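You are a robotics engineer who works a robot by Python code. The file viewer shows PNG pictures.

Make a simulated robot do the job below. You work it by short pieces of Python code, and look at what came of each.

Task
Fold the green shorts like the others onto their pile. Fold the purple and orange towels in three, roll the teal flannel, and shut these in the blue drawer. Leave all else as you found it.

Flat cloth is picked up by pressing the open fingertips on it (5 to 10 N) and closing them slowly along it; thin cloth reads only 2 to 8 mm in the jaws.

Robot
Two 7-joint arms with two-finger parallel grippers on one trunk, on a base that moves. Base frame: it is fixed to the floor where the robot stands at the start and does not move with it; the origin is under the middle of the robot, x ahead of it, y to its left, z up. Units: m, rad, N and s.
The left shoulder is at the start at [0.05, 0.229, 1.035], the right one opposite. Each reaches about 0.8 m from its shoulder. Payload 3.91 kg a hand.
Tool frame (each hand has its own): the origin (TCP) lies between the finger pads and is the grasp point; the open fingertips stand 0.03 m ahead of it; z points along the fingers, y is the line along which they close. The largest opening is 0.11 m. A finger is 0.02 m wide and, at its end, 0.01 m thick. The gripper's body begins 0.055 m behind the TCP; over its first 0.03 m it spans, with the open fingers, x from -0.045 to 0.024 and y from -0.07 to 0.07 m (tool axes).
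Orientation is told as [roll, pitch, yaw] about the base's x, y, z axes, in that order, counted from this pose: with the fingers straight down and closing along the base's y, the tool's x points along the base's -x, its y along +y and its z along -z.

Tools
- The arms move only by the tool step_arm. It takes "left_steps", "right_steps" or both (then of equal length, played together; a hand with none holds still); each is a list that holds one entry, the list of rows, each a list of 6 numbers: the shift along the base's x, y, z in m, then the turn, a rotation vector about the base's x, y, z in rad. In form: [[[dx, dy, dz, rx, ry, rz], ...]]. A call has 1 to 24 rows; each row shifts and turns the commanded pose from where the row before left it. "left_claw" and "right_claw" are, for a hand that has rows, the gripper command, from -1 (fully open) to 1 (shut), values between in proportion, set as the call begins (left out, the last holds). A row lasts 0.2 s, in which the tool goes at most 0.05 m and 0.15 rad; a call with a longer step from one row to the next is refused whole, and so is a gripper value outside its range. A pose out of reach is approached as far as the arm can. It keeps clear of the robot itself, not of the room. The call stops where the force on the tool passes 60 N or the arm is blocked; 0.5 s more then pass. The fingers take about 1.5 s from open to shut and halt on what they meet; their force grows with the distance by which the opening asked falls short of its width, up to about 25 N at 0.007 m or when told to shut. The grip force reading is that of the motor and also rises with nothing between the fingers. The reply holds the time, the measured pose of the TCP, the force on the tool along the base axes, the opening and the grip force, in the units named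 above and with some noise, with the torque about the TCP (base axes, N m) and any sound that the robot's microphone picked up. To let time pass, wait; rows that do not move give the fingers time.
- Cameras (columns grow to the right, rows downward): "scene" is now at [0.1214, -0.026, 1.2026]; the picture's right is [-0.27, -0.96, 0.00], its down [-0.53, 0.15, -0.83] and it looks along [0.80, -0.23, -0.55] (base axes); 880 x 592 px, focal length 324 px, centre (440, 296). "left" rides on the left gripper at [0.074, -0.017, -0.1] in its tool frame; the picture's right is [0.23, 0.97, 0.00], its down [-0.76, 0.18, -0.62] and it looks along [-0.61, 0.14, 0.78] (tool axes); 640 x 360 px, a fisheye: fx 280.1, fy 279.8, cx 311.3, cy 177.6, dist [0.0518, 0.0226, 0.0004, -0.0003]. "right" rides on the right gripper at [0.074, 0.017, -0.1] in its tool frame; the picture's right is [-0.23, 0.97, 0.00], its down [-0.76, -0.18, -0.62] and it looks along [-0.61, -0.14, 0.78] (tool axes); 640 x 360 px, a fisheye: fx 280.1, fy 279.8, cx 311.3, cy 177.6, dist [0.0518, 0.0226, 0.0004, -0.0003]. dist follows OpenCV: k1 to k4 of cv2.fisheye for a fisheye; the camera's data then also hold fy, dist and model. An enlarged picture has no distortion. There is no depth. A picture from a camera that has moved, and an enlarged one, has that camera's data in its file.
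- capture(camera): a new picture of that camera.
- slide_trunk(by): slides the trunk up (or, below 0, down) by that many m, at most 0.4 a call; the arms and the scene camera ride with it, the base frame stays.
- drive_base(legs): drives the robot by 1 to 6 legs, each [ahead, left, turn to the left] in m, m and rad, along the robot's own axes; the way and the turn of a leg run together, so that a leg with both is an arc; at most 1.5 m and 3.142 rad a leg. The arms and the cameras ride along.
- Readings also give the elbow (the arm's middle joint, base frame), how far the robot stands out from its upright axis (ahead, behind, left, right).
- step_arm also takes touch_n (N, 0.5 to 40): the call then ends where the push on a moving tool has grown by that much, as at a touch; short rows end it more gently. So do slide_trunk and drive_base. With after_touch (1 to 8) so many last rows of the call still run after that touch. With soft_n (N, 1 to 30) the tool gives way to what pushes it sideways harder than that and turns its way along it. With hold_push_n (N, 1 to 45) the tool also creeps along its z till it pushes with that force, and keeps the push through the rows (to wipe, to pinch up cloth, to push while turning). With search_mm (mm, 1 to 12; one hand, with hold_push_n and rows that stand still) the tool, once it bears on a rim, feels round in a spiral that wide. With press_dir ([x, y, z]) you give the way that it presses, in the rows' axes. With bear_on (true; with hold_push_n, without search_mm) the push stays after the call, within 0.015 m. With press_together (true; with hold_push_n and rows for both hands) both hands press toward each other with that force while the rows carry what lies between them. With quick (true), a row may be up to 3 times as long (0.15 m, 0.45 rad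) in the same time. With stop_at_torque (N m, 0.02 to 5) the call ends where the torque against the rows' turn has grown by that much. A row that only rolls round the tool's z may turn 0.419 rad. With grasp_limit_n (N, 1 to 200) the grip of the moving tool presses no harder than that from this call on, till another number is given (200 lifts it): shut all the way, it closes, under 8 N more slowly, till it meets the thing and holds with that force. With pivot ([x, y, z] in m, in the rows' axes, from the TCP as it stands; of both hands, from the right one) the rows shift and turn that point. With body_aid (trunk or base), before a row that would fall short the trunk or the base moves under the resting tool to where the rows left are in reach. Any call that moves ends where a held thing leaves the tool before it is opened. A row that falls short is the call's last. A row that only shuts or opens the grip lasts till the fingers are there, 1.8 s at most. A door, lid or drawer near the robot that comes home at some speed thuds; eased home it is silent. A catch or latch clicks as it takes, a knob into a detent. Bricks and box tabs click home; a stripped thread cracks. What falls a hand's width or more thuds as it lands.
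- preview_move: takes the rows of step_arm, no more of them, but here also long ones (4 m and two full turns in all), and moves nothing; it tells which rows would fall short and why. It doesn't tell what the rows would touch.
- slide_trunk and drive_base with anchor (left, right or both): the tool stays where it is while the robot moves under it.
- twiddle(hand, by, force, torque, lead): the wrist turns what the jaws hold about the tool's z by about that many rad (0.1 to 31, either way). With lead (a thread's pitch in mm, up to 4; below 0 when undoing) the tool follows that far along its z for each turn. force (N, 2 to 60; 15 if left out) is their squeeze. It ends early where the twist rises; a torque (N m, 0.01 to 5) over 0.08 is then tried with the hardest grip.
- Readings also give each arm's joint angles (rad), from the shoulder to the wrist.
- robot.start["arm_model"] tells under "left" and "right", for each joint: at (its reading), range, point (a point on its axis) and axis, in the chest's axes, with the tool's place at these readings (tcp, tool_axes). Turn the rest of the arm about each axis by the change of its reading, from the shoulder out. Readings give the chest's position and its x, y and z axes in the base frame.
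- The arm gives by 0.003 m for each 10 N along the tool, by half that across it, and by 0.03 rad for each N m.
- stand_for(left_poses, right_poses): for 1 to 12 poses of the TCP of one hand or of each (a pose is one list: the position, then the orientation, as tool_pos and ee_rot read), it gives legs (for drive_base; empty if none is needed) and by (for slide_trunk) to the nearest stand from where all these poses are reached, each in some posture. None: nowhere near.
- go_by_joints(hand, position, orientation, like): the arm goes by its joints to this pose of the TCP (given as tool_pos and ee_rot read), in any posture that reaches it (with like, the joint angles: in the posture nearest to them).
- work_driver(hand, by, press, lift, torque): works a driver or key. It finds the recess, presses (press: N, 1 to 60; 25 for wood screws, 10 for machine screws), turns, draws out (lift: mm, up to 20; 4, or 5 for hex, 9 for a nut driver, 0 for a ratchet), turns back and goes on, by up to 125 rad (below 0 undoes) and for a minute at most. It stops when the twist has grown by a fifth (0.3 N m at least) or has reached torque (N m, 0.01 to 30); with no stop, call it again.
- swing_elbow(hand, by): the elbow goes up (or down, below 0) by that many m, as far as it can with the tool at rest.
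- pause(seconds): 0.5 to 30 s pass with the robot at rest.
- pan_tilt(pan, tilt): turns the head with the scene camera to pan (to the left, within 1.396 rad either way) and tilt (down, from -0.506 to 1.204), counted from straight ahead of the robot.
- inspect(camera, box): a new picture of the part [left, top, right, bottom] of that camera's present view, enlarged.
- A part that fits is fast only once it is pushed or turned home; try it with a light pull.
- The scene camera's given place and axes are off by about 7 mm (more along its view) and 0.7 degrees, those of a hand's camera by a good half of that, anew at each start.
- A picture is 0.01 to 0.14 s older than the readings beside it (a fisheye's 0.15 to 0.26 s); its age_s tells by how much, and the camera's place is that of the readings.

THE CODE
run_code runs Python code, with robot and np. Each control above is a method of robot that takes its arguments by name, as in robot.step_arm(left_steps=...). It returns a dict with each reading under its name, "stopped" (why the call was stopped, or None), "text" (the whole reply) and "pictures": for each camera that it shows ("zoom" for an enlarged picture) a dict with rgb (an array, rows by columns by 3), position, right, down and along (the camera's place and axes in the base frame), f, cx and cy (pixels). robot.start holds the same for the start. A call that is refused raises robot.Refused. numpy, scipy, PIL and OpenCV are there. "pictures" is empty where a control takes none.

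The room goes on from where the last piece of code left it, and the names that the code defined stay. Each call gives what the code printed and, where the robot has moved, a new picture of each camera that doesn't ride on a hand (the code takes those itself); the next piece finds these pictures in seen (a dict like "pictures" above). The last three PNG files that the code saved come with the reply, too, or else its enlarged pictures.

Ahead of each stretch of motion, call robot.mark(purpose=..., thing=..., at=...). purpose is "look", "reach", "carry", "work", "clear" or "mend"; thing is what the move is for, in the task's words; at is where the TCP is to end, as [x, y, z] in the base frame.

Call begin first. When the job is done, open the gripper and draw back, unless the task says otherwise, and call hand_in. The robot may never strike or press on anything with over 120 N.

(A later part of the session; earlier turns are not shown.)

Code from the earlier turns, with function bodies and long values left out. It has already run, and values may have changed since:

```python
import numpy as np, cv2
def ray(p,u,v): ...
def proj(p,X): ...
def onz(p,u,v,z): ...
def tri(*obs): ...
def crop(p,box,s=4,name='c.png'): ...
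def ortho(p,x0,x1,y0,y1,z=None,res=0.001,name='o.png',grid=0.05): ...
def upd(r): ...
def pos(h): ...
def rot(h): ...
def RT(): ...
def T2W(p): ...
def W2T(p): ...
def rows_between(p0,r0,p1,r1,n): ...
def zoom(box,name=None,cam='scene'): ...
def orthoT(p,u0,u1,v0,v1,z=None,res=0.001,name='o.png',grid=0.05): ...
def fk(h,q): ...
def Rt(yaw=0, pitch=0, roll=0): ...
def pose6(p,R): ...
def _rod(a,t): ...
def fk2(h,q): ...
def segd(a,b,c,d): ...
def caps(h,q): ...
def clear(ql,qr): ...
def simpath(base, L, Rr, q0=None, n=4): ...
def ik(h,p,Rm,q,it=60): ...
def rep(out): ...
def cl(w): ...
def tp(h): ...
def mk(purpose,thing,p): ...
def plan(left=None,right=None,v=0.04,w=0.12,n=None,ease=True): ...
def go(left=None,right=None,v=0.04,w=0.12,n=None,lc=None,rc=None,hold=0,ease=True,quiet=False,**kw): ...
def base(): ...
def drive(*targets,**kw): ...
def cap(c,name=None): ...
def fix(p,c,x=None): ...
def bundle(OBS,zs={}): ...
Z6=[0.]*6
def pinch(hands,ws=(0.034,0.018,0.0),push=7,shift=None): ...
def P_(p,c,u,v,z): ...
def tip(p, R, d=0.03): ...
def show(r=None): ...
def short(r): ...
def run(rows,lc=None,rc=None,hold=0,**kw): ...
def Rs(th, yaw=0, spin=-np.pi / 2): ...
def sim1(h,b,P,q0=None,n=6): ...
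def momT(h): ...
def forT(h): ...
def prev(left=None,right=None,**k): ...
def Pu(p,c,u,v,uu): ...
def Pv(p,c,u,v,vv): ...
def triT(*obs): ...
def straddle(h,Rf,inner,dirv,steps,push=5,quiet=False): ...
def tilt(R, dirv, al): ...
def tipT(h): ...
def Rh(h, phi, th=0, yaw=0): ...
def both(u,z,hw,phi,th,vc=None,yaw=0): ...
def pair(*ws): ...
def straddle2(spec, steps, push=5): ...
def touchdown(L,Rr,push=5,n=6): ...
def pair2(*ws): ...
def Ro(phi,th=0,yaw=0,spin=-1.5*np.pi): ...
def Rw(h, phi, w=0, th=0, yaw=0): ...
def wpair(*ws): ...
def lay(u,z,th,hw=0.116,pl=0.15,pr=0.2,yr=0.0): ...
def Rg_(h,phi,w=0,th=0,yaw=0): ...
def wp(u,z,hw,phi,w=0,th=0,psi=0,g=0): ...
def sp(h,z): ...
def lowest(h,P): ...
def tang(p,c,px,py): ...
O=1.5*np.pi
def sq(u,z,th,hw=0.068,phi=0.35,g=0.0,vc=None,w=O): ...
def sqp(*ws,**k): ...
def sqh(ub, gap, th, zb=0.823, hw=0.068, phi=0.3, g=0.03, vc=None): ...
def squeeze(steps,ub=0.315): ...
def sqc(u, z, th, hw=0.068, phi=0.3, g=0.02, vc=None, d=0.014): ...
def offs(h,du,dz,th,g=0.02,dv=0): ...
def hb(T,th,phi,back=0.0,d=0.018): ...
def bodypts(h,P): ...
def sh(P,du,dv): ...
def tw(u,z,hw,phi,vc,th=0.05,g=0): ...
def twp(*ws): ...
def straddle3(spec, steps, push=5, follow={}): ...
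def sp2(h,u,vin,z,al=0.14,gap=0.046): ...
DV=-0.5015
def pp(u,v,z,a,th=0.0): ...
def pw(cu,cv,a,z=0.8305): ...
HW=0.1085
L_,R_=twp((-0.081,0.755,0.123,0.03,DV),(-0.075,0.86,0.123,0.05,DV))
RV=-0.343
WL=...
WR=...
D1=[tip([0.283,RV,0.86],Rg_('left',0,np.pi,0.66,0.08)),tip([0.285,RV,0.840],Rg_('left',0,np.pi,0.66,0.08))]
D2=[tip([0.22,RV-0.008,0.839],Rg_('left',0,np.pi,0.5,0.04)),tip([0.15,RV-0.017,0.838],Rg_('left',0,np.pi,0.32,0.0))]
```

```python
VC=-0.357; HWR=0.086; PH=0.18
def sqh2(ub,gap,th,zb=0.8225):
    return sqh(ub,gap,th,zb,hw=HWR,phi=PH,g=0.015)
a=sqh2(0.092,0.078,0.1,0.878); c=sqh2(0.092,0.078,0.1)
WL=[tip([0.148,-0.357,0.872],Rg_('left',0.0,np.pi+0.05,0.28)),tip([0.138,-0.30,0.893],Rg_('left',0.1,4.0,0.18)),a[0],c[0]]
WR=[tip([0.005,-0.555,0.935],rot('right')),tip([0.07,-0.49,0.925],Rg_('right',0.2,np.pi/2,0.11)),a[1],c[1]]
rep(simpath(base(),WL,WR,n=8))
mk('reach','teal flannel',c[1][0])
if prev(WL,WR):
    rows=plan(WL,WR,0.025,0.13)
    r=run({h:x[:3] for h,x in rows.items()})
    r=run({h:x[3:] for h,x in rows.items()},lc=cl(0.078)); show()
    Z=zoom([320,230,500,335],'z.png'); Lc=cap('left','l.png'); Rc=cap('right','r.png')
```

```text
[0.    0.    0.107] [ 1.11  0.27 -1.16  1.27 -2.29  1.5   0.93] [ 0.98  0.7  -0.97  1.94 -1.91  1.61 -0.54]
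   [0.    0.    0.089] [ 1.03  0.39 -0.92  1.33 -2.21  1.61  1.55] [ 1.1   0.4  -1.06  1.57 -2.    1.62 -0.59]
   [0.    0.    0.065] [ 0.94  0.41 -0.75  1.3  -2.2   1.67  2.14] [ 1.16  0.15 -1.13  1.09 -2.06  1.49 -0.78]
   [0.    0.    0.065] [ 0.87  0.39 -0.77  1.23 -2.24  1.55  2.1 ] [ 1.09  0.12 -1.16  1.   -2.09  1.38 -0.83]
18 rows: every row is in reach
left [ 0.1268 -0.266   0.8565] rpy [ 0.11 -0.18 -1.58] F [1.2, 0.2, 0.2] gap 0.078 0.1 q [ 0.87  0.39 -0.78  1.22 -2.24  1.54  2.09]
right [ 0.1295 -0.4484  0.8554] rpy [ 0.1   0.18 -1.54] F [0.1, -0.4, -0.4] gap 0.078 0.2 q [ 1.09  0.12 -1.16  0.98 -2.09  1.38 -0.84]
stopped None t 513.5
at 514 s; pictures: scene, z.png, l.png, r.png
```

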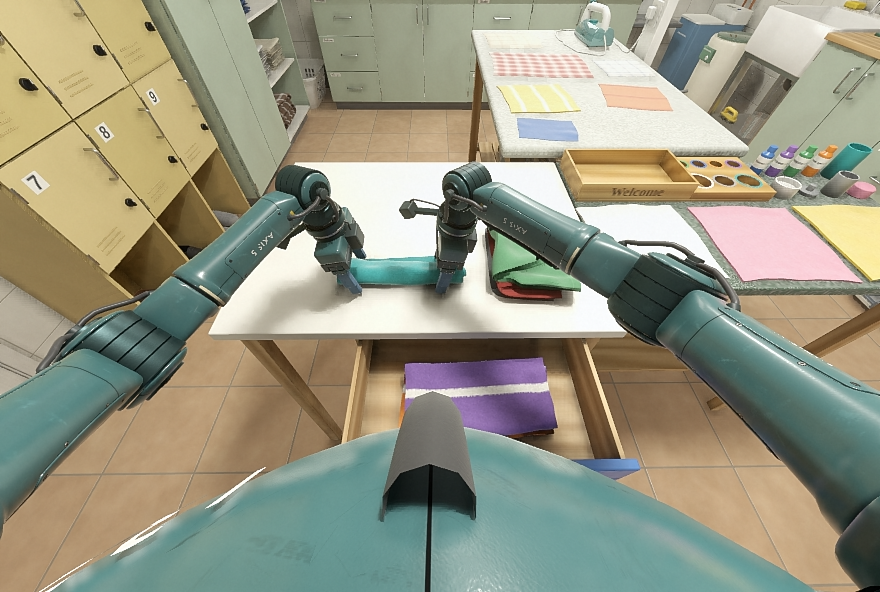

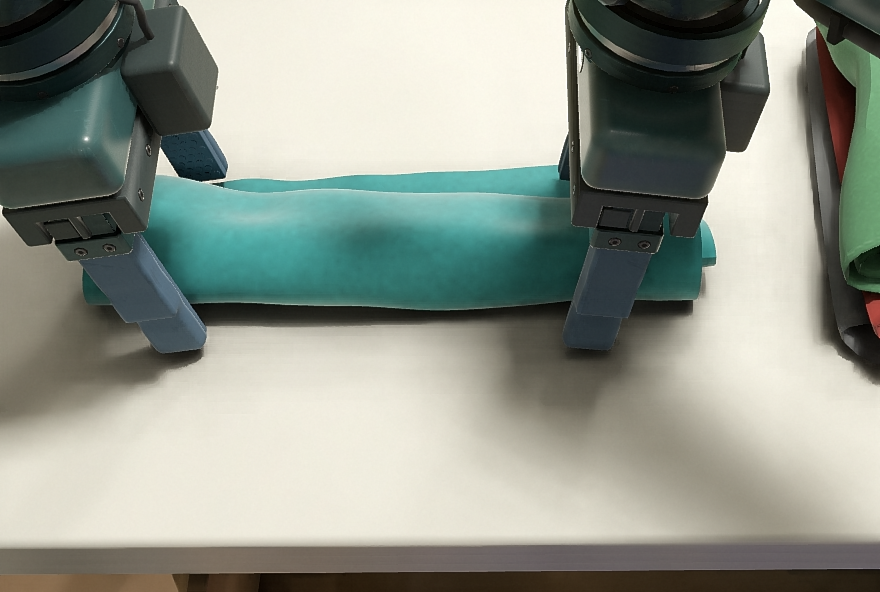

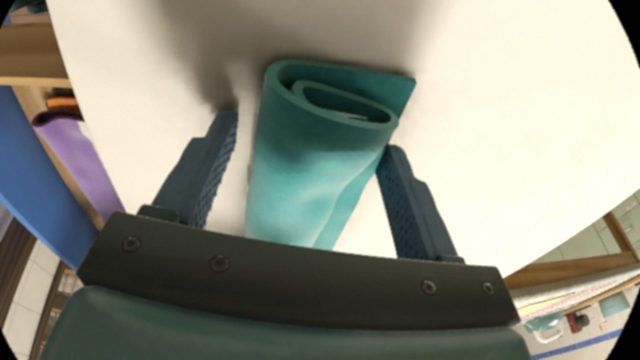

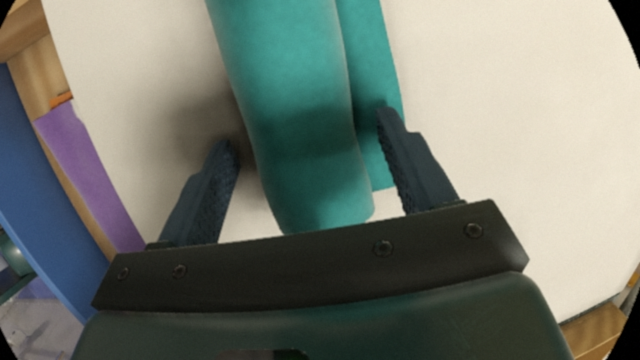

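```python
for g_,th_,ub in ((0.06,0.11,0.101),(0.045,0.16,0.102),(0.031,0.24,0.102)):
    a,b_=sqh2(ub,g_,th_)
    r=run(plan([a],[b_],n=1,ease=False),lc=cl(g_),rc=cl(g_))
    print(r['left_finger_gap'],r['right_finger_gap'],r['left_finger_force'],r['right_finger_force'],r['stopped'])
Z=zoom([320,230,500,335],'z.png'); Lc=cap('left','l.png'); Rc=cap('right','r.png'); show()
```

```text
0.06 0.06 0.0 0.0 None
0.0432 0.0452 0.1 0.4 None
0.0296 0.0304 0.5 0.8 None
left [ 0.1081 -0.2656  0.858 ] rpy [ 0.24 -0.18 -1.6 ] F [1.2, 0.3, 0.0] gap 0.0296 0.5 q [ 0.77  0.47 -0.77  1.45 -2.31  1.47  2.18]
right [ 0.1113 -0.4486  0.8549] rpy [ 0.24  0.18 -1.51] F [0.2, -0.4, 0.0] gap 0.0304 0.8 q [ 1.03  0.22 -1.2   1.25 -2.2   1.31 -0.69]
stopped None t 516.0
at 516 s; pictures: scene, z.png, l.png, r.png
```

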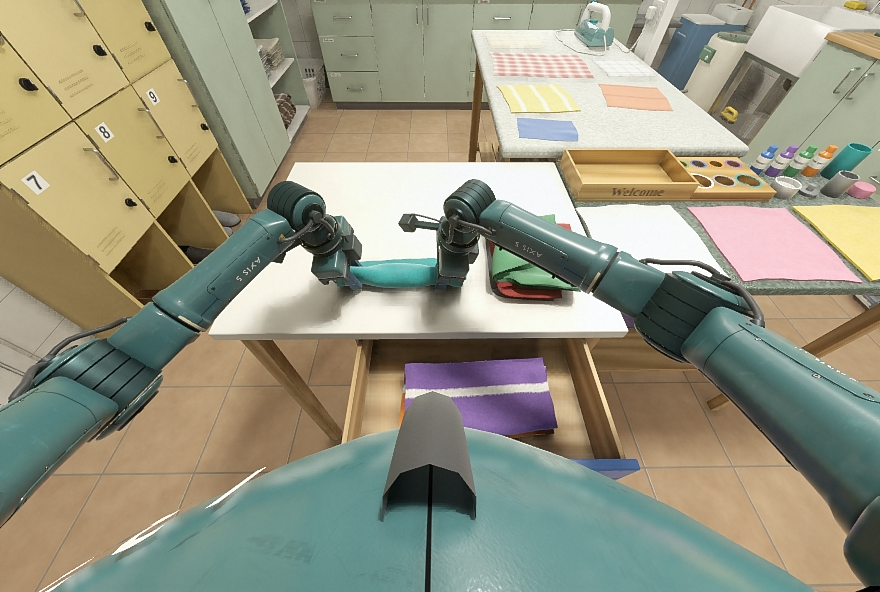

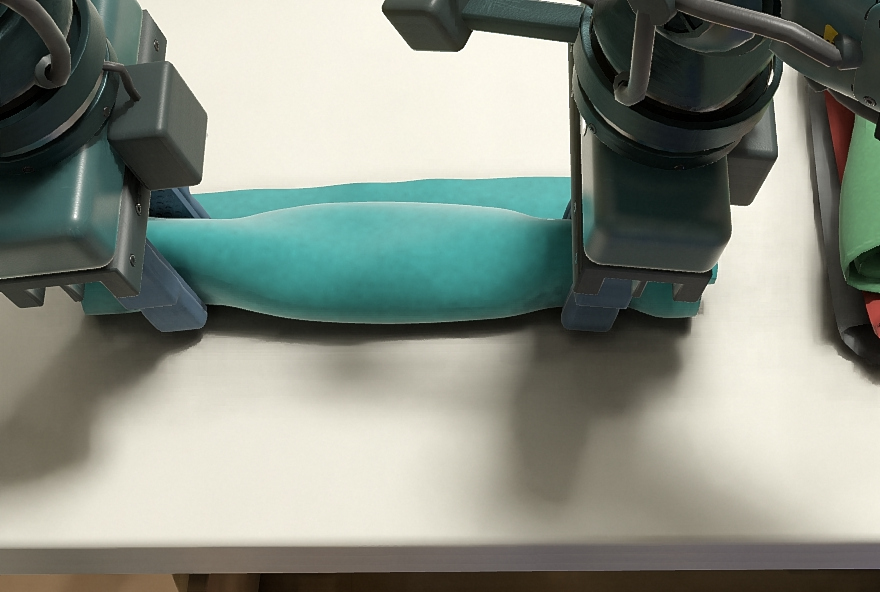

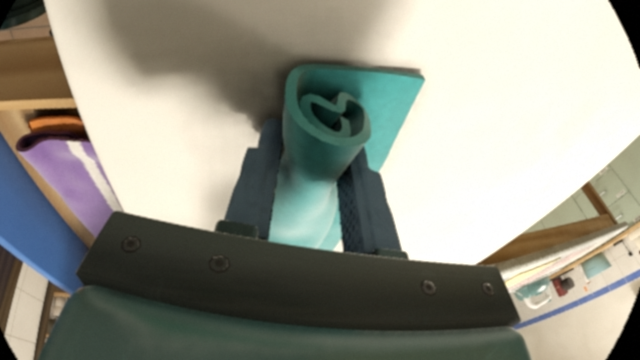

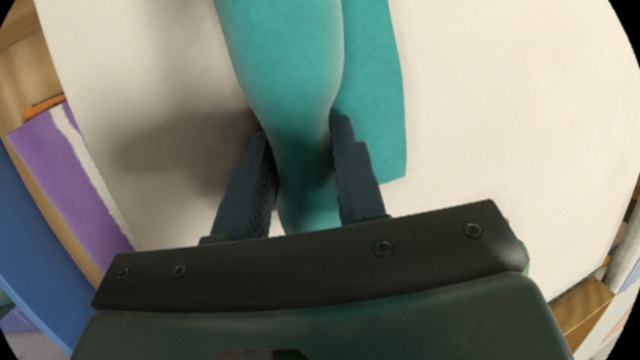

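```python
def rl(u,z,th,vc,g=0.0,phi=None,hw=None):
    return sqc(u,z,th,hw=HWR if hw is None else hw,phi=PH if phi is None else phi,g=g,vc=vc,d=0.014)
RVD=-0.515
P=[rl(0.105,0.865,0.2,-0.357,0.012),rl(0.07,0.905,0.12,-0.365),rl(-0.03,0.91,0.05,-0.44),rl(-0.085,0.875,0.0,-0.505),rl(-0.10,0.815,0.0,RVD),rl(-0.15,0.775,-0.15,RVD),rl(-0.183,0.755,-0.3,RVD),rl(-0.186,0.722,-0.42,RVD)]
WL,WR=[p[0] for p in P],[p[1] for p in P]
o=simpath(base(),WL,WR,n=6); rep(o); b=base()
for h,i in (('left',3),('right',4)): print(h,[(fk2(h,x[i])[2][3]+[b[0],b[1],b[3]]).round(2) for x in o])
print(bodypts('left',WL[-1]).round(3)); print(lowest('left',WL[-1]))
prev(WL,WR,v=0.03)
print('slot: purple near edge', P_(Lc,'left',22,140,0.728), 'orange',P_(Lc,'left',30,125,0.705))
```

```text
[0.    0.    0.065] [ 0.8   0.49 -0.76  1.5  -2.26  1.56  2.2 ] [ 1.06  0.24 -1.19  1.31 -2.16  1.4  -0.65]
   [0.    0.    0.066] [ 0.82  0.5  -0.73  1.63 -2.18  1.74  2.29] [ 1.09  0.3  -1.14  1.48 -2.07  1.56 -0.56]
   [0.    0.    0.065] [ 0.75  0.44 -0.83  1.94 -2.17  1.87  2.65] [ 0.95  0.62 -1.08  1.96 -1.98  1.65 -0.41]
   [0.    0.    0.065] [ 0.67  0.29 -0.96  1.97 -2.28  1.86  2.8 ] [ 0.79  0.88 -1.07  2.14 -1.96  1.54 -0.47]
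   [0.    0.    0.065] [ 0.54  0.29 -1.01  1.91 -2.42  1.75  2.74] [ 0.67  0.91 -1.13  2.09 -2.08  1.4  -0.52]
   [0.    0.    0.065] [ 0.44  0.3  -1.04  1.88 -2.38  1.72  2.75] [ 0.59  0.91 -1.18  2.06 -2.05  1.37 -0.52]
   [0.    0.    0.065] [ 0.39  0.29 -1.03  1.82 -2.3   1.72  2.75] [ 0.55  0.89 -1.21  2.01 -1.97  1.4  -0.54]
   [0.    0.    0.066] [ 0.38  0.26 -1.02  1.65 -2.23  1.69  2.66] [ 0.54  0.81 -1.23  1.83 -1.89  1.41 -0.64]
left [array([-0.18, -0.07,  1.  ]), array([-0.18, -0.06,  1.01]), array([-0.19, -0.08,  0.99]), array([-0.2 , -0.13,  0.96]), array([-0.23, -0.13,  0.93]), array([-0.26, -0.13,  0.92]), array([-0.27, -0.13,  0.91]), array([-0.27, -0.14,  0.91])]
right [array([-0.12, -0.72,  1.05]), array([-0.12, -0.73,  1.06]), array([-0.17, -0.82,  1.04]), array([-0.24, -0.89,  1.05]), array([-0.26, -0.89,  1.03]), array([-0.27, -0.89,  1.02]), array([-0.28, -0.89,  1.01]), array([-0.27, -0.87,  1.  ])]
[[-0.218 -0.458  0.824]
 [-0.206 -0.453  0.851]
 [-0.09  -0.458  0.767]
 [-0.078 -0.453  0.794]
 [-0.223 -0.39   0.813]
 [-0.211 -0.385  0.84 ]
 [-0.095 -0.39   0.756]
 [-0.083 -0.385  0.783]]
[-0.095 -0.39   0.756]
19 rows: every row is in reach
slot: purple near edge [-0.1514 -0.3669  0.728 ] orange [-0.1535 -0.3667  0.705 ]
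at 516 s; pictures: scene
```

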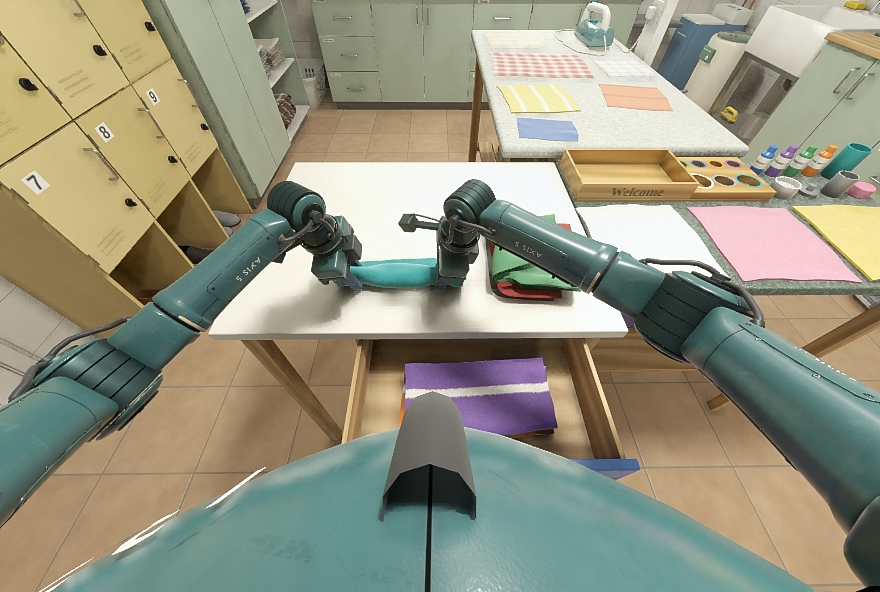

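```python
mk('carry','teal flannel',WR[-1][0])
run({'left':[Z6],'right':[Z6]},lc=cl(0.025),rc=cl(0.025))
r=go(WL[:2],WR[:2],v=0.02)
Z=zoom([320,220,500,335],'z.png'); Lc=cap('left','l.png'); Rc=cap('right','r.png')
```

```text
left [ 0.0688 -0.2736  0.9222] rpy [ 0.12 -0.18 -1.59] F [0.8, 0.5, -0.3] gap 0.0238 1.1 q [ 0.83  0.5  -0.74  1.62 -2.18  1.73  2.29]
right [ 0.0682 -0.4559  0.9206] rpy [ 0.12  0.18 -1.55] F [0.1, 0.2, -0.6] gap 0.0238 0.7 q [ 1.08  0.29 -1.13  1.46 -2.09  1.57 -0.57]
stopped None t 518.8
at 519 s; pictures: scene, z.png, l.png, r.png
```

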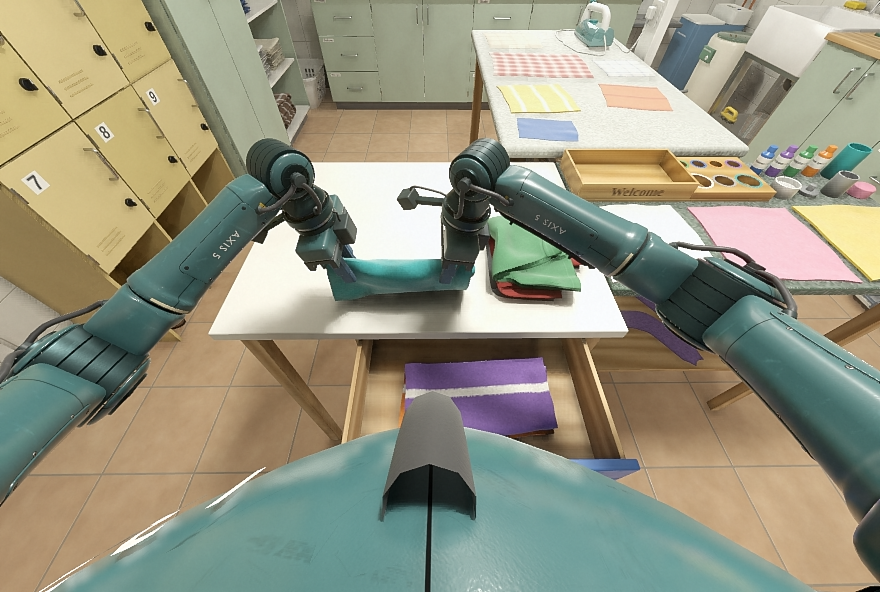

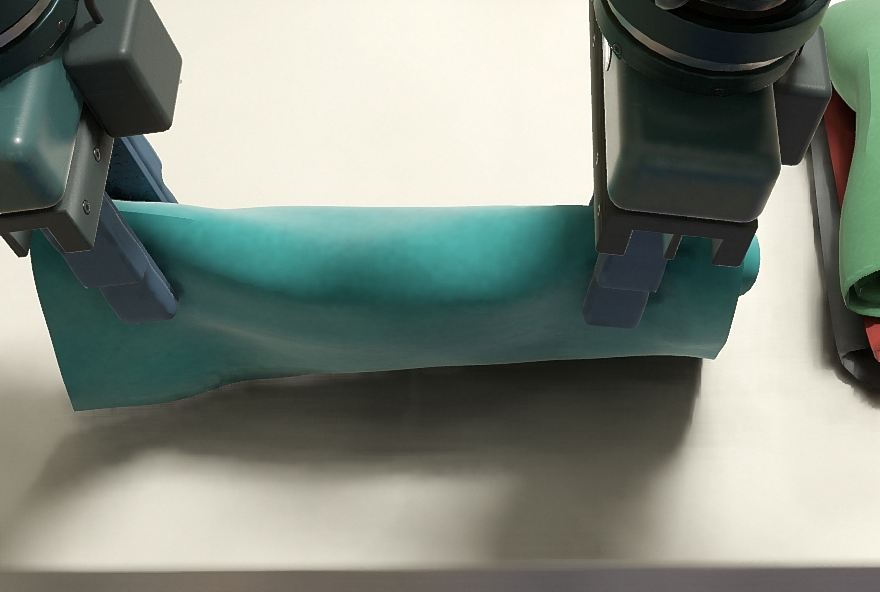

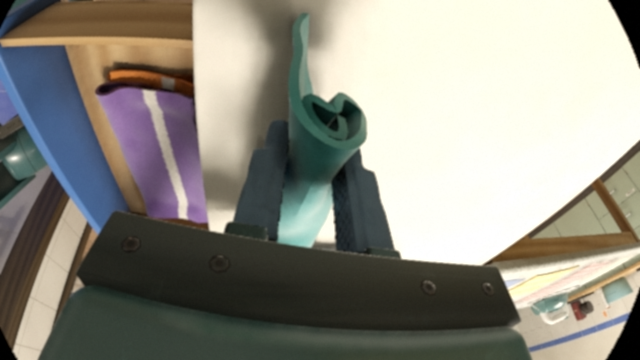

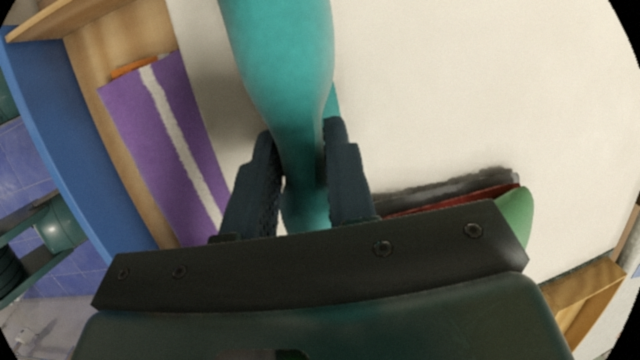

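```python
P=[rl(-0.01,0.915,0.05,-0.42),rl(-0.075,0.90,0.0,-0.495),rl(-0.083,0.845,0.05,RVD),rl(-0.105,0.812,0.05,RVD),rl(-0.145,0.782,-0.05,RVD),rl(-0.178,0.762,-0.2,RVD)]
WL,WR=[p[0] for p in P],[p[1] for p in P]
print(bodypts('left',WL[-1])[:,[0,2]].round(3).tolist())
if prev(WL,WR,v=0.022):
    r=go(WL,WR,v=0.022)
    Z=zoom([330,300,640,480],'z.png'); Lc=cap('left','l.png'); Rc=cap('right','r.png')
```

```text
[[-0.231, 0.855], [-0.225, 0.883], [-0.094, 0.827], [-0.088, 0.856], [-0.234, 0.842], [-0.228, 0.871], [-0.096, 0.815], [-0.091, 0.844]]
20 rows: every row is in reach
left [-0.1753 -0.4245  0.7794] rpy [-0.2  -0.17 -1.53] F [1.2, 0.3, -0.1] gap 0.0238 1.4 q [ 0.46  0.34 -1.15  1.88 -2.32  1.64  2.83]
right [-0.1756 -0.6061  0.778 ] rpy [-0.2   0.18 -1.61] F [0.2, -0.2, -0.5] gap 0.0238 1.1 q [ 0.51  0.92 -1.17  2.08 -2.08  1.37 -0.51]
stopped None t 523.7
at 524 s; pictures: scene, z.png, l.png, r.png
```

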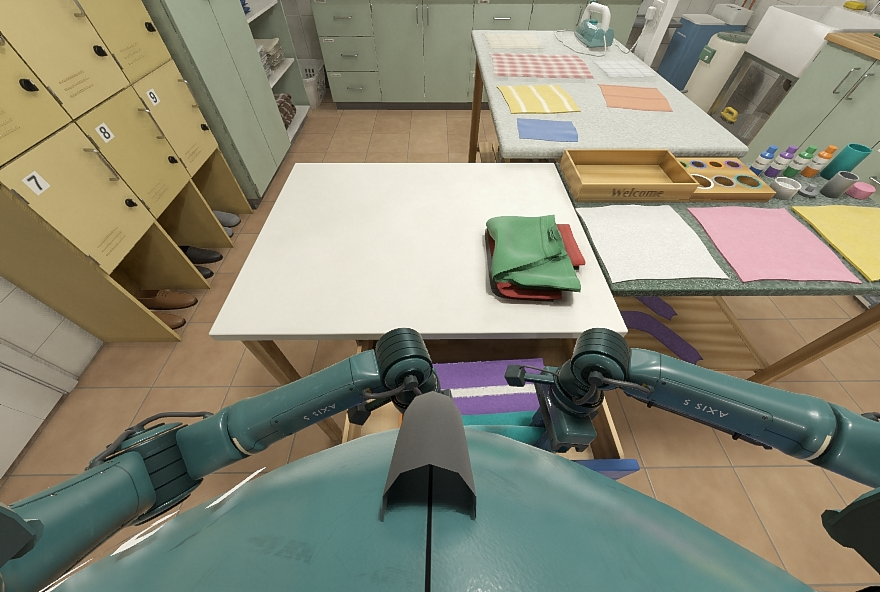

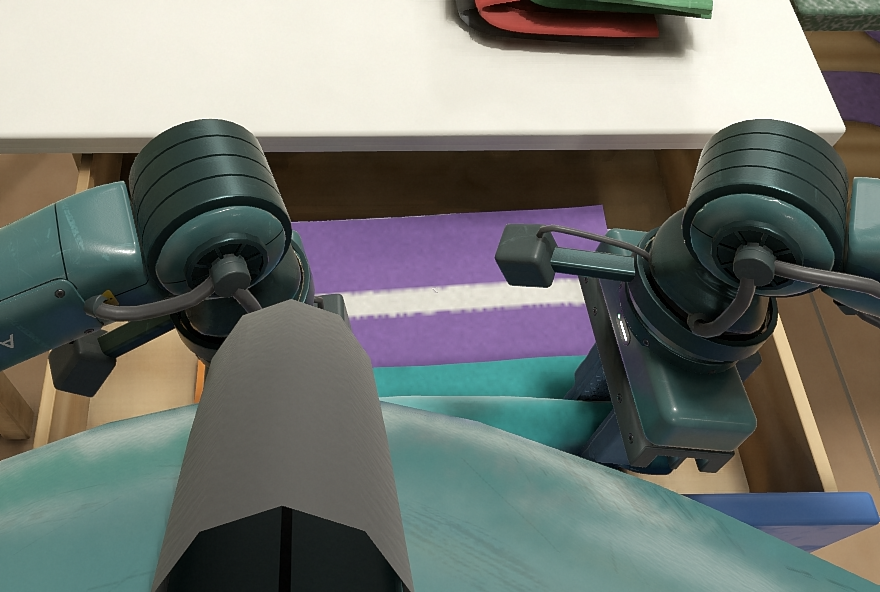

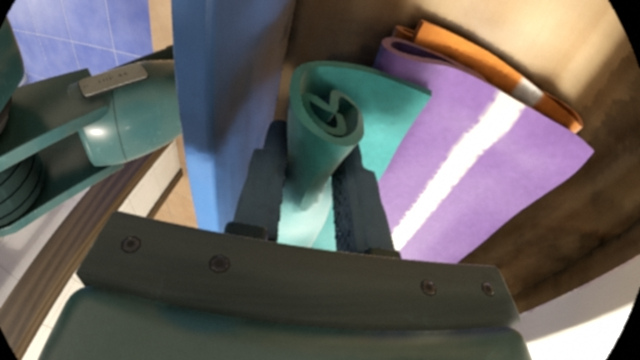

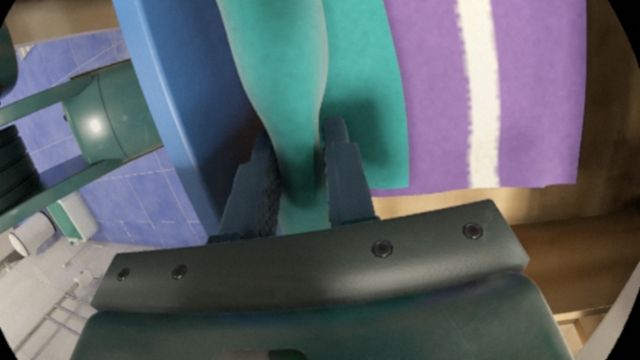

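```python
P=[rl(-0.184,0.745,-0.33,RVD),rl(-0.185,0.7235,-0.42,RVD)]
WL,WR=[p[0] for p in P],[p[1] for p in P]
if prev(WL,WR,v=0.008):
    r=go(WL,WR,v=0.008,touch_n=4); print(tipT('left'),tipT('right'),forT('left'),forT('right'))
    Z=zoom([330,300,640,480],'z.png'); Lc=cap('left','l.png'); Rc=cap('right','r.png')
```

```text
8 rows: every row is in reach
left [-0.1783 -0.4237  0.7403] rpy [-0.42 -0.17 -1.49] F [0.7, 0.4, 1.3] gap 0.0238 0.3 q [ 0.45  0.29 -1.11  1.64 -2.16  1.62  2.7 ]
right [-0.1785 -0.6065  0.7373] rpy [-0.43  0.16 -1.64] F [0.2, 0.0, 0.2] gap 0.0238 0.6 q [ 0.52  0.8  -1.2   1.81 -1.9   1.43 -0.65]
stopped None t 526.0
[-0.1903 -0.4292  0.7133] [-0.1906 -0.6012  0.7103] [0.6388 0.4919 1.3   ] [0.1981 0.0273 0.2   ]
at 526 s; pictures: scene, z.png, l.png, r.png
```

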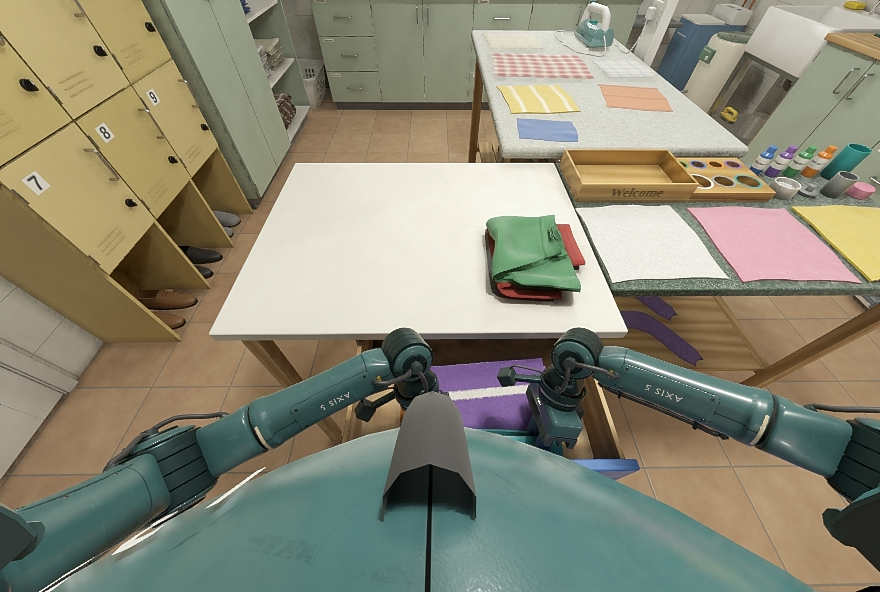

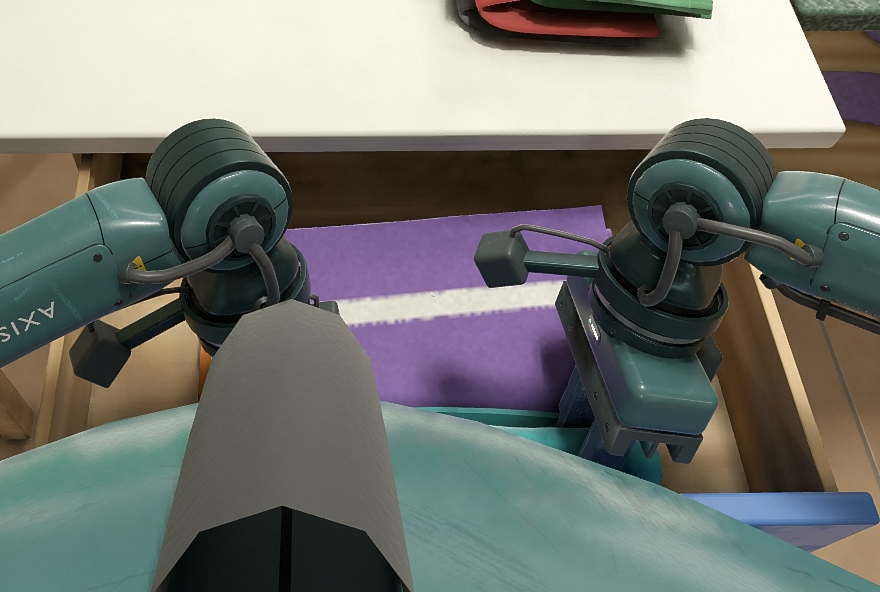

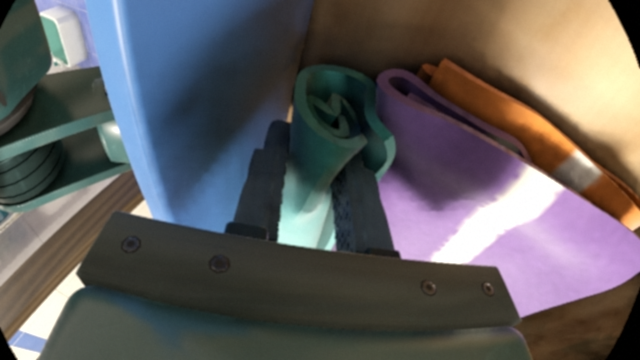

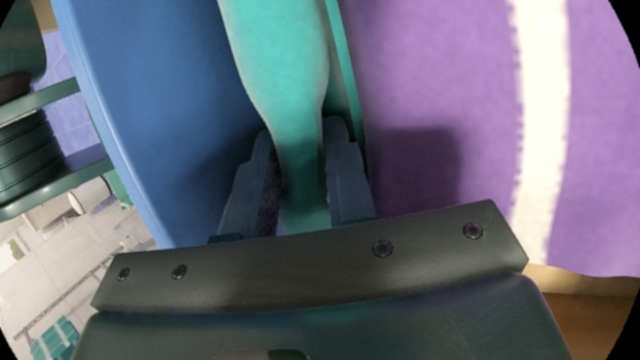

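```python
mk('clear','teal flannel',[-0.15,-0.63,0.83])
def off2(h,du,dv,dz,th):
    s=1 if h=='left' else -1
    return tip(T0[h]+[du,s*dv,dz],Rg_(h,PH,O if h=='left' else np.pi/2,th,0))
T0={h:tipT(h) for h in ('left','right')}
W1=[[off2(h,0.003,0,0.003,-0.41)] for h in T0]
W2=[[off2(h,0.005,0.012,0.012,-0.38),off2(h,0.008,0.02,0.028,-0.33)] for h in T0]
if prev(W1[0]+W2[0],W1[1]+W2[1]):
    run(plan(*W1,n=1,ease=False),lc=cl(0.035),rc=cl(0.035)); print(forT('left'),forT('right'))
    go(*W2,v=0.006); print(forT('left'),forT('right'))
    Z=zoom([330,300,640,480],'z.png'); Lc=cap('left','l.png'); Rc=cap('right','r.png')
```

```text
3 rows: every row is in reach
[0.0308 0.509  0.2   ] [-0.2699 -0.2391 -0.5   ]
left [-0.1723 -0.4035  0.7689] rpy [-0.34 -0.17 -1.51] F [1.0, 0.6, -0.1] gap 0.0348 0.1 q [ 0.46  0.37 -1.1   1.8  -2.18  1.66  2.75]
right [-0.1724 -0.6271  0.7661] rpy [-0.34  0.18 -1.63] F [0.2, -0.4, -0.7] gap 0.0348 0.2 q [ 0.52  0.92 -1.16  1.94 -1.91  1.41 -0.64]
stopped None t 528.7
[ 0.9087  0.7309 -0.1   ] [ 0.2528 -0.3689 -0.7   ]
at 529 s; pictures: scene, z.png, l.png, r.png
```

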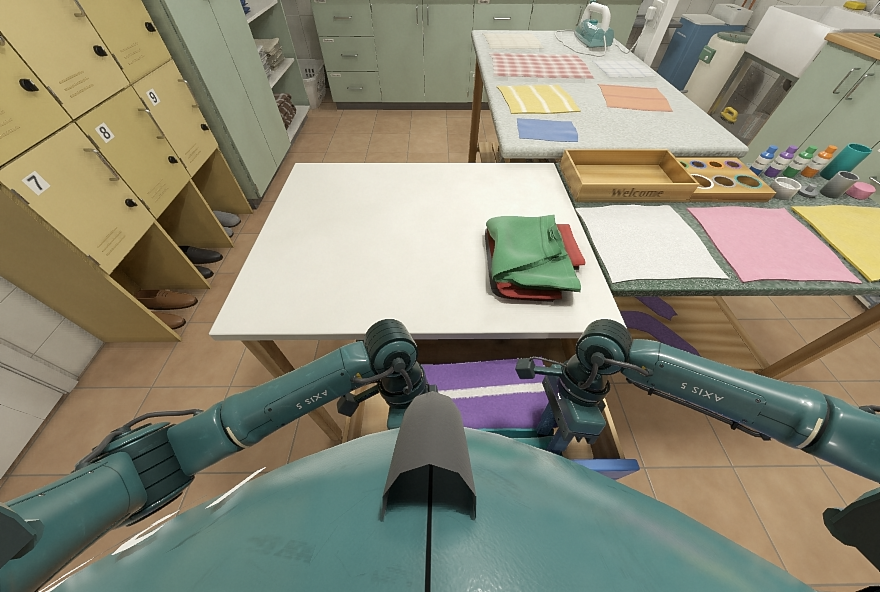

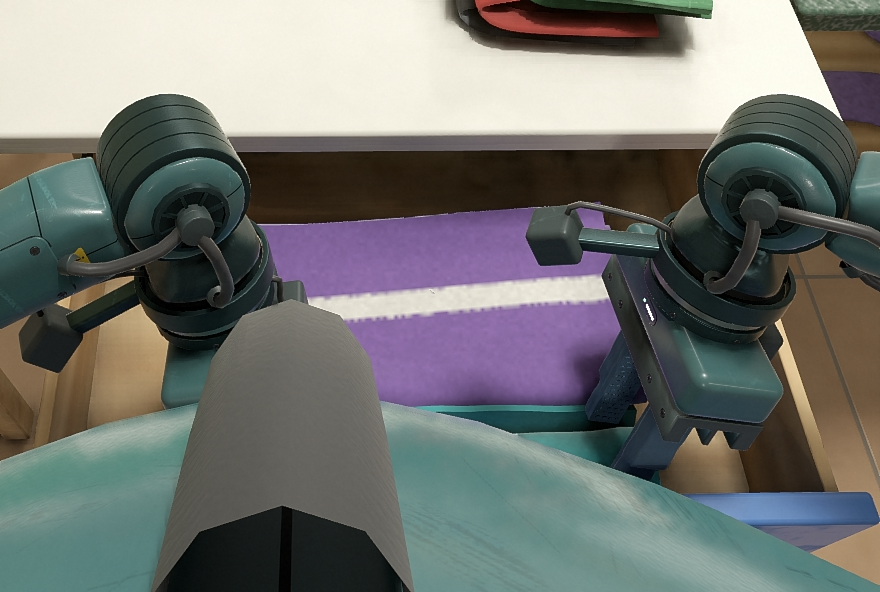

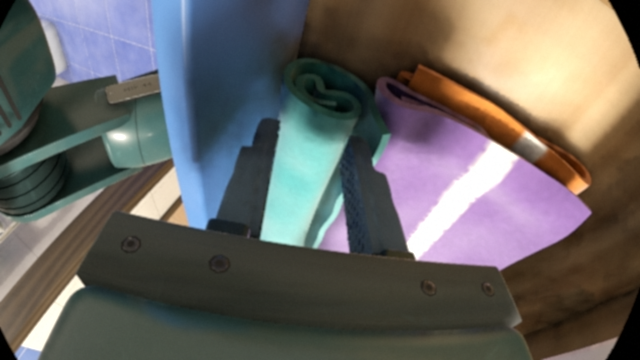

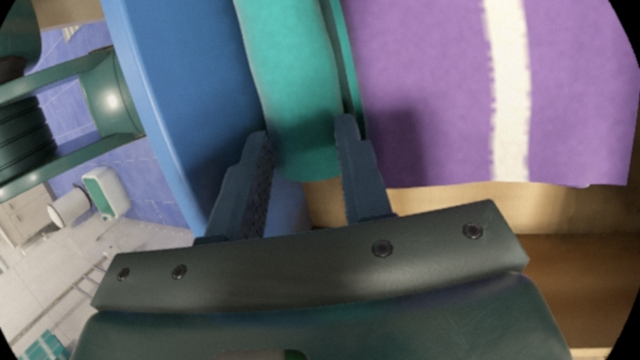

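```python
W2=[[off2(h,0.012,0.032,0.05,-0.25),off2(h,0.014,0.045,0.075,-0.15)] for h in T0]
if prev(*W2):
    go(*W2,v=0.012,quiet=True)
    Lc=cap('left','l.png'); Rc=cap('right','r.png'); Zl=zoom([230,0,430,200],'zl.png',cam='left')
```

```text
4 rows: every row is in reach
at 531 s; pictures: scene, l.png, r.png, zl.png
```

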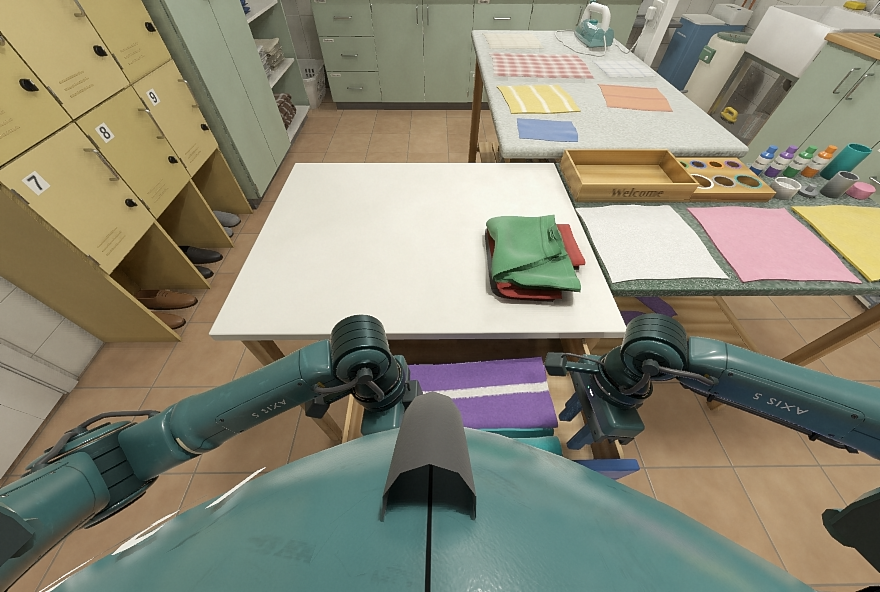

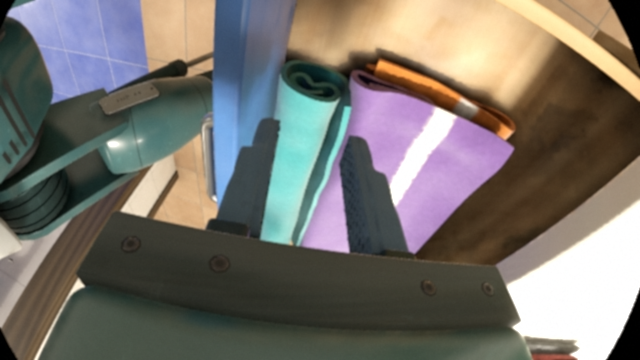

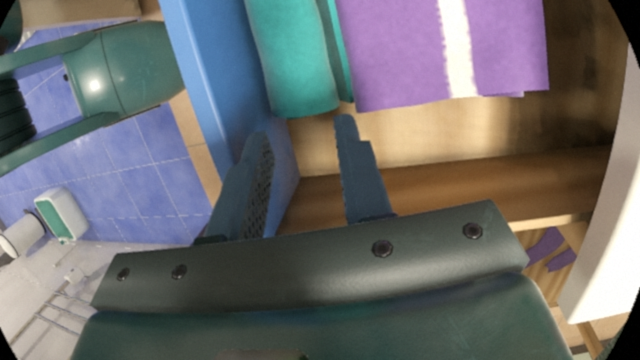

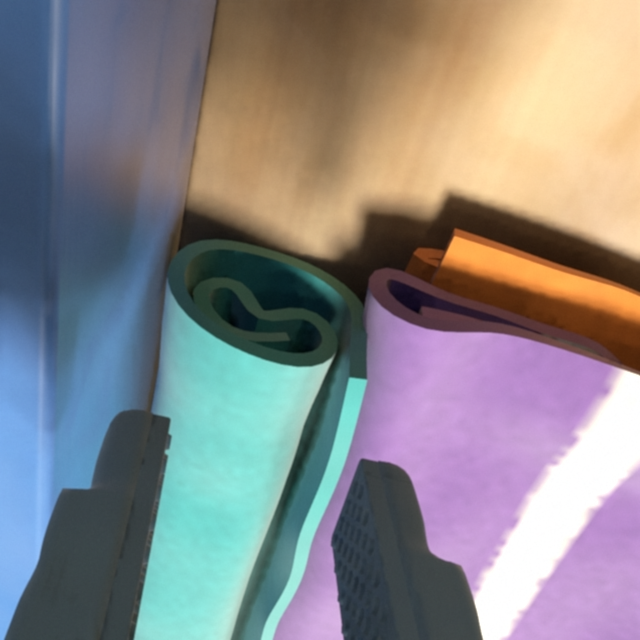

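```python
print('roll top/front',P_(Zl,'left',330,355,0.735),P_(Zl,'left',170,280,0.72))
PV=-0.665
def pu(u,z,th,w=np.pi,phi=0.0): return tip([u,PV,z],Rg_('right',phi,w,th))
WR=[tip([-0.18,-0.652,0.83],Rg_('right',0.15,1.9,-0.05)),tip([-0.24,-0.662,0.835],Rg_('right',0.05,2.7,0.1)),pu(-0.262,0.80,0.2),pu(-0.258,0.77,0.22)]
tl=tipT('left')
WL=[tip(tl+[0,0.01,0.05],Rg_('left',0.18,O,-0.08)),tip([-0.16,-0.31,0.885],Rg_('left',0.16,O-0.15,0.0)),tip([-0.14,-0.24,0.925],Rg_('left',0.14,O-0.3,0.08)),tip([-0.13,-0.19,0.945],Rg_('left',0.12,O-0.4,0.12))]
PUSH=[pu(-0.15,0.768,0.35),pu(-0.045,0.766,0.5),pu(-0.015,0.766,0.5)]
rep(simpath(base(),WL+[WL[-1]]*3,WR+PUSH,n=6))
prev(WL+[WL[-1]]*3,WR+PUSH)
```

```text
roll top/front [-0.17   -0.3857  0.735 ] [-0.2145 -0.3876  0.72  ]
   [0.    0.    0.171] [ 0.52  0.51 -1.03  2.25 -2.25  1.81  2.93] [ 0.51  1.19 -1.03  2.37 -2.03  1.38 -0.16]
   [0.    0.042 0.265] [ 0.59  0.73 -0.91  2.4  -2.1   1.82  2.75] [ 0.52  1.27 -1.26  2.48 -2.34  1.32  0.81]
   [0.    0.04  0.338] [ 0.6   0.99 -0.72  2.47 -1.93  1.75  2.46] [ 0.7   1.23 -1.8   2.48 -2.81  1.25  1.54]
   [0.    0.018 0.338] [ 0.56  1.21 -0.59  2.46 -1.82  1.64  2.22] [ 0.45  1.23 -1.55  2.48 -2.83  1.27  1.47]
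   [0.    0.    0.338] [ 0.56  1.21 -0.59  2.46 -1.82  1.64  2.22] [ 0.57  1.15 -1.46  2.35 -2.81  1.22  1.4 ]
   [0.    0.    0.338] [ 0.56  1.21 -0.59  2.46 -1.82  1.64  2.22] [ 0.66  1.04 -1.39  2.11 -2.79  1.12  1.32]
   [0.    0.    0.338] [ 0.56  1.21 -0.59  2.46 -1.82  1.64  2.22] [ 0.69  0.99 -1.36  2.02 -2.73  1.1   1.25]
23 rows: right hand would fall short: row 8, 9, 10, 11, 12, 13 (row 8: joint 4 at its end (1 is at the shoulder); short by 0.008 m and 0.07 rad; another posture of the arm reaches the last pose; with body_aid the robot looks for a place from which the rows are in reach)
at 531 s; pictures: scene
```

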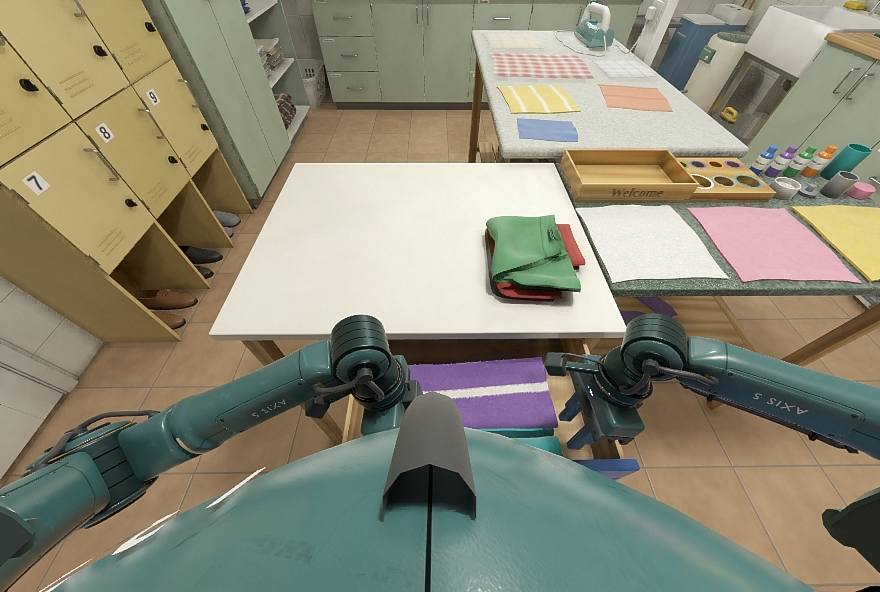

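```python
PV=-0.63
WR=[tip([-0.168,-0.645,0.825],Rg_('right',0.14,1.9,-0.08)),tip([-0.15,PV,0.84],Rg_('right',0.0,np.pi,0.15))]
WL=[tip(tl+[0.01,0.01,0.05],Rg_('left',0.18,O,-0.08)),tip([-0.09,-0.25,0.93],Rg_('left',0.14,O-0.3,0.1))]
if prev(WL,WR,w=0.14):
    go(WL,WR,w=0.14,rc=cl(0.03),lc=cl(0.06),quiet=True)
    mk('reach','blue drawer',[-0.27,PV,0.795])
    drive((-0.575,-0.431,0.0)); show()
    Z=zoom([330,260,640,440],'z.png'); Rc=cap('right','r.png')
```

```text
14 rows: every row is in reach
base [-0.5789 -0.4292 -0.003   1.1896] None 535.4
left [-0.2232 -0.2456  0.9592] rpy [ 0.14 -0.11 -1.89] F [1.0, 0.5, 0.3] gap 0.0597 0.1 q [ 0.75  0.9  -0.81  2.29 -1.93  1.74  2.4 ]
right [-0.2863 -0.6294  0.87  ] rpy [ 0.    0.15 -3.14] F [0.2, -0.4, -0.4] gap 0.0296 0.1 q [ 0.44  0.95 -0.95  2.42 -2.38  1.68  1.18]
stopped None t 535.4
at 535 s; pictures: scene, z.png, r.png
```

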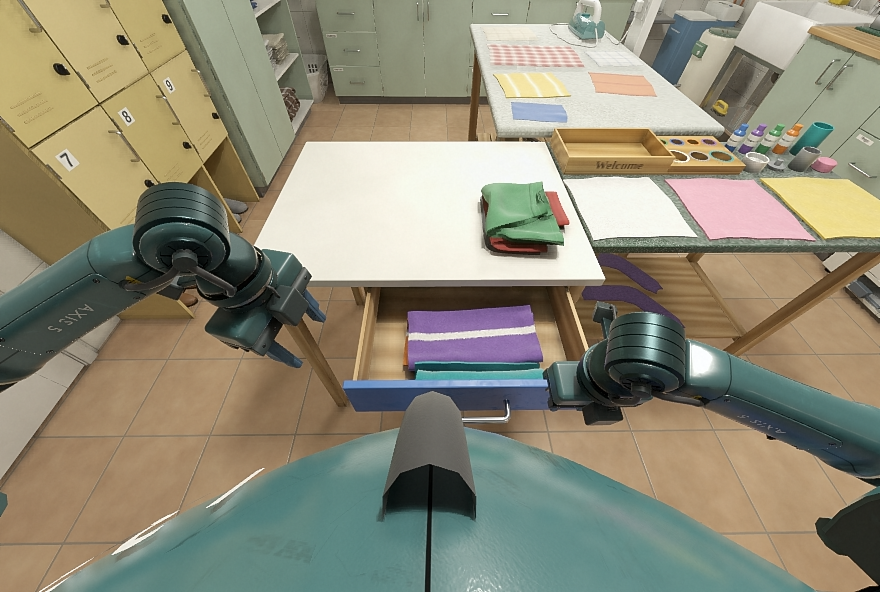

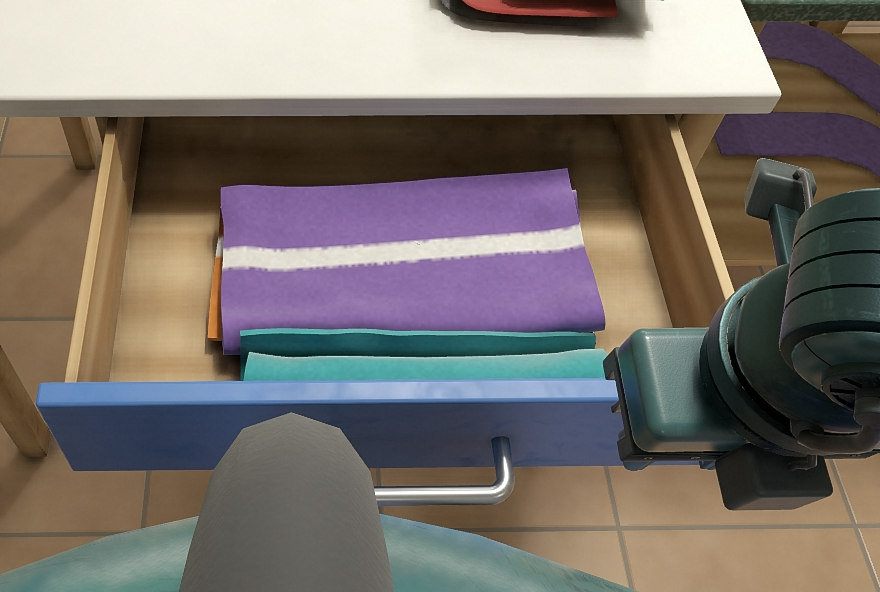

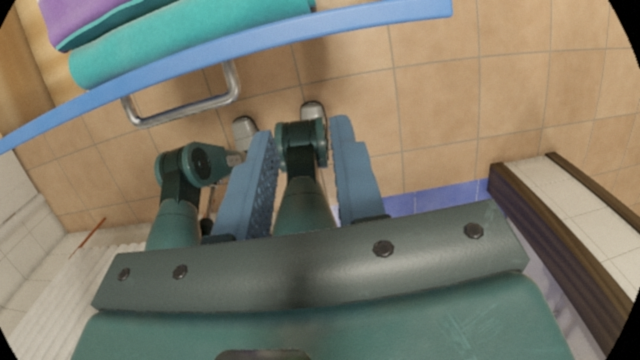

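```python
show()
print(pu(-0.258,0.77,0.22))
cap('scene','s_now.png')
```

```text
left [-0.2232 -0.2456  0.9592] rpy [ 0.14 -0.11 -1.89] F [1.0, 0.5, 0.3] gap 0.0597 0.1 q [ 0.75  0.9  -0.81  2.29 -1.93  1.74  2.4 ]
right [-0.2863 -0.6294  0.87  ] rpy [ 0.    0.15 -3.14] F [0.2, -0.4, -0.4] gap 0.0296 0.1 q [ 0.44  0.95 -0.95  2.42 -2.38  1.68  1.18]
stopped None t 535.4
(array([-0.2645, -0.63  ,  0.7993]), Rotation.from_matrix(array([[-0.9668, -0.1366, -0.2162],
                            [ 0.1333, -0.9906,  0.0298],
                            [-0.2182,  0.    ,  0.9759]])))
at 535 s; pictures: s_now.png
```

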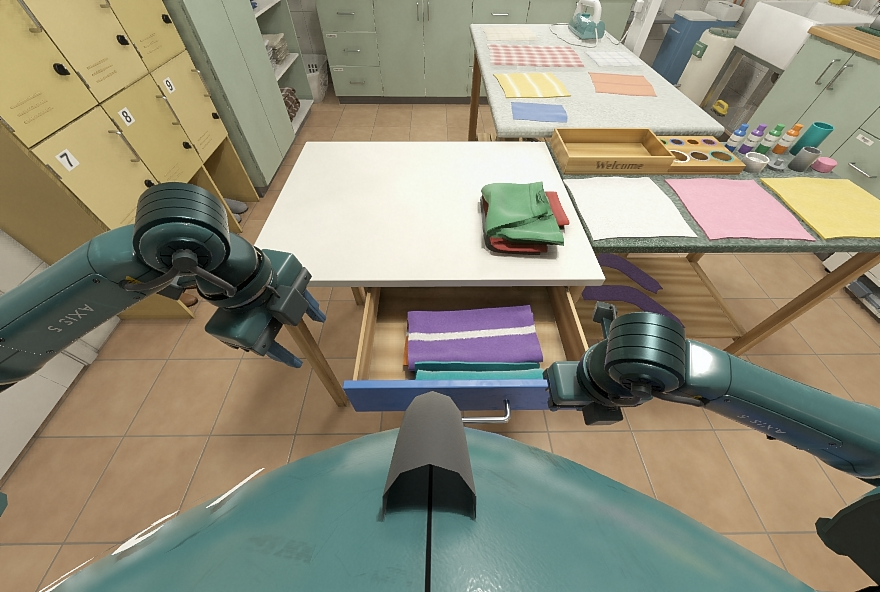

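```python
W1=[pu(-0.262,0.80,0.2),pu(-0.256,0.772,0.22)]
W2=[pu(-0.15,0.768,0.35),pu(-0.045,0.766,0.5)]
print(prev(None,W1+W2+[pu(-0.012,0.766,0.5)],v=0.016))
cap('right','r_now.png')
```

```text
22 rows: every row is in reach
True
at 535 s; pictures: scene, r_now.png
```

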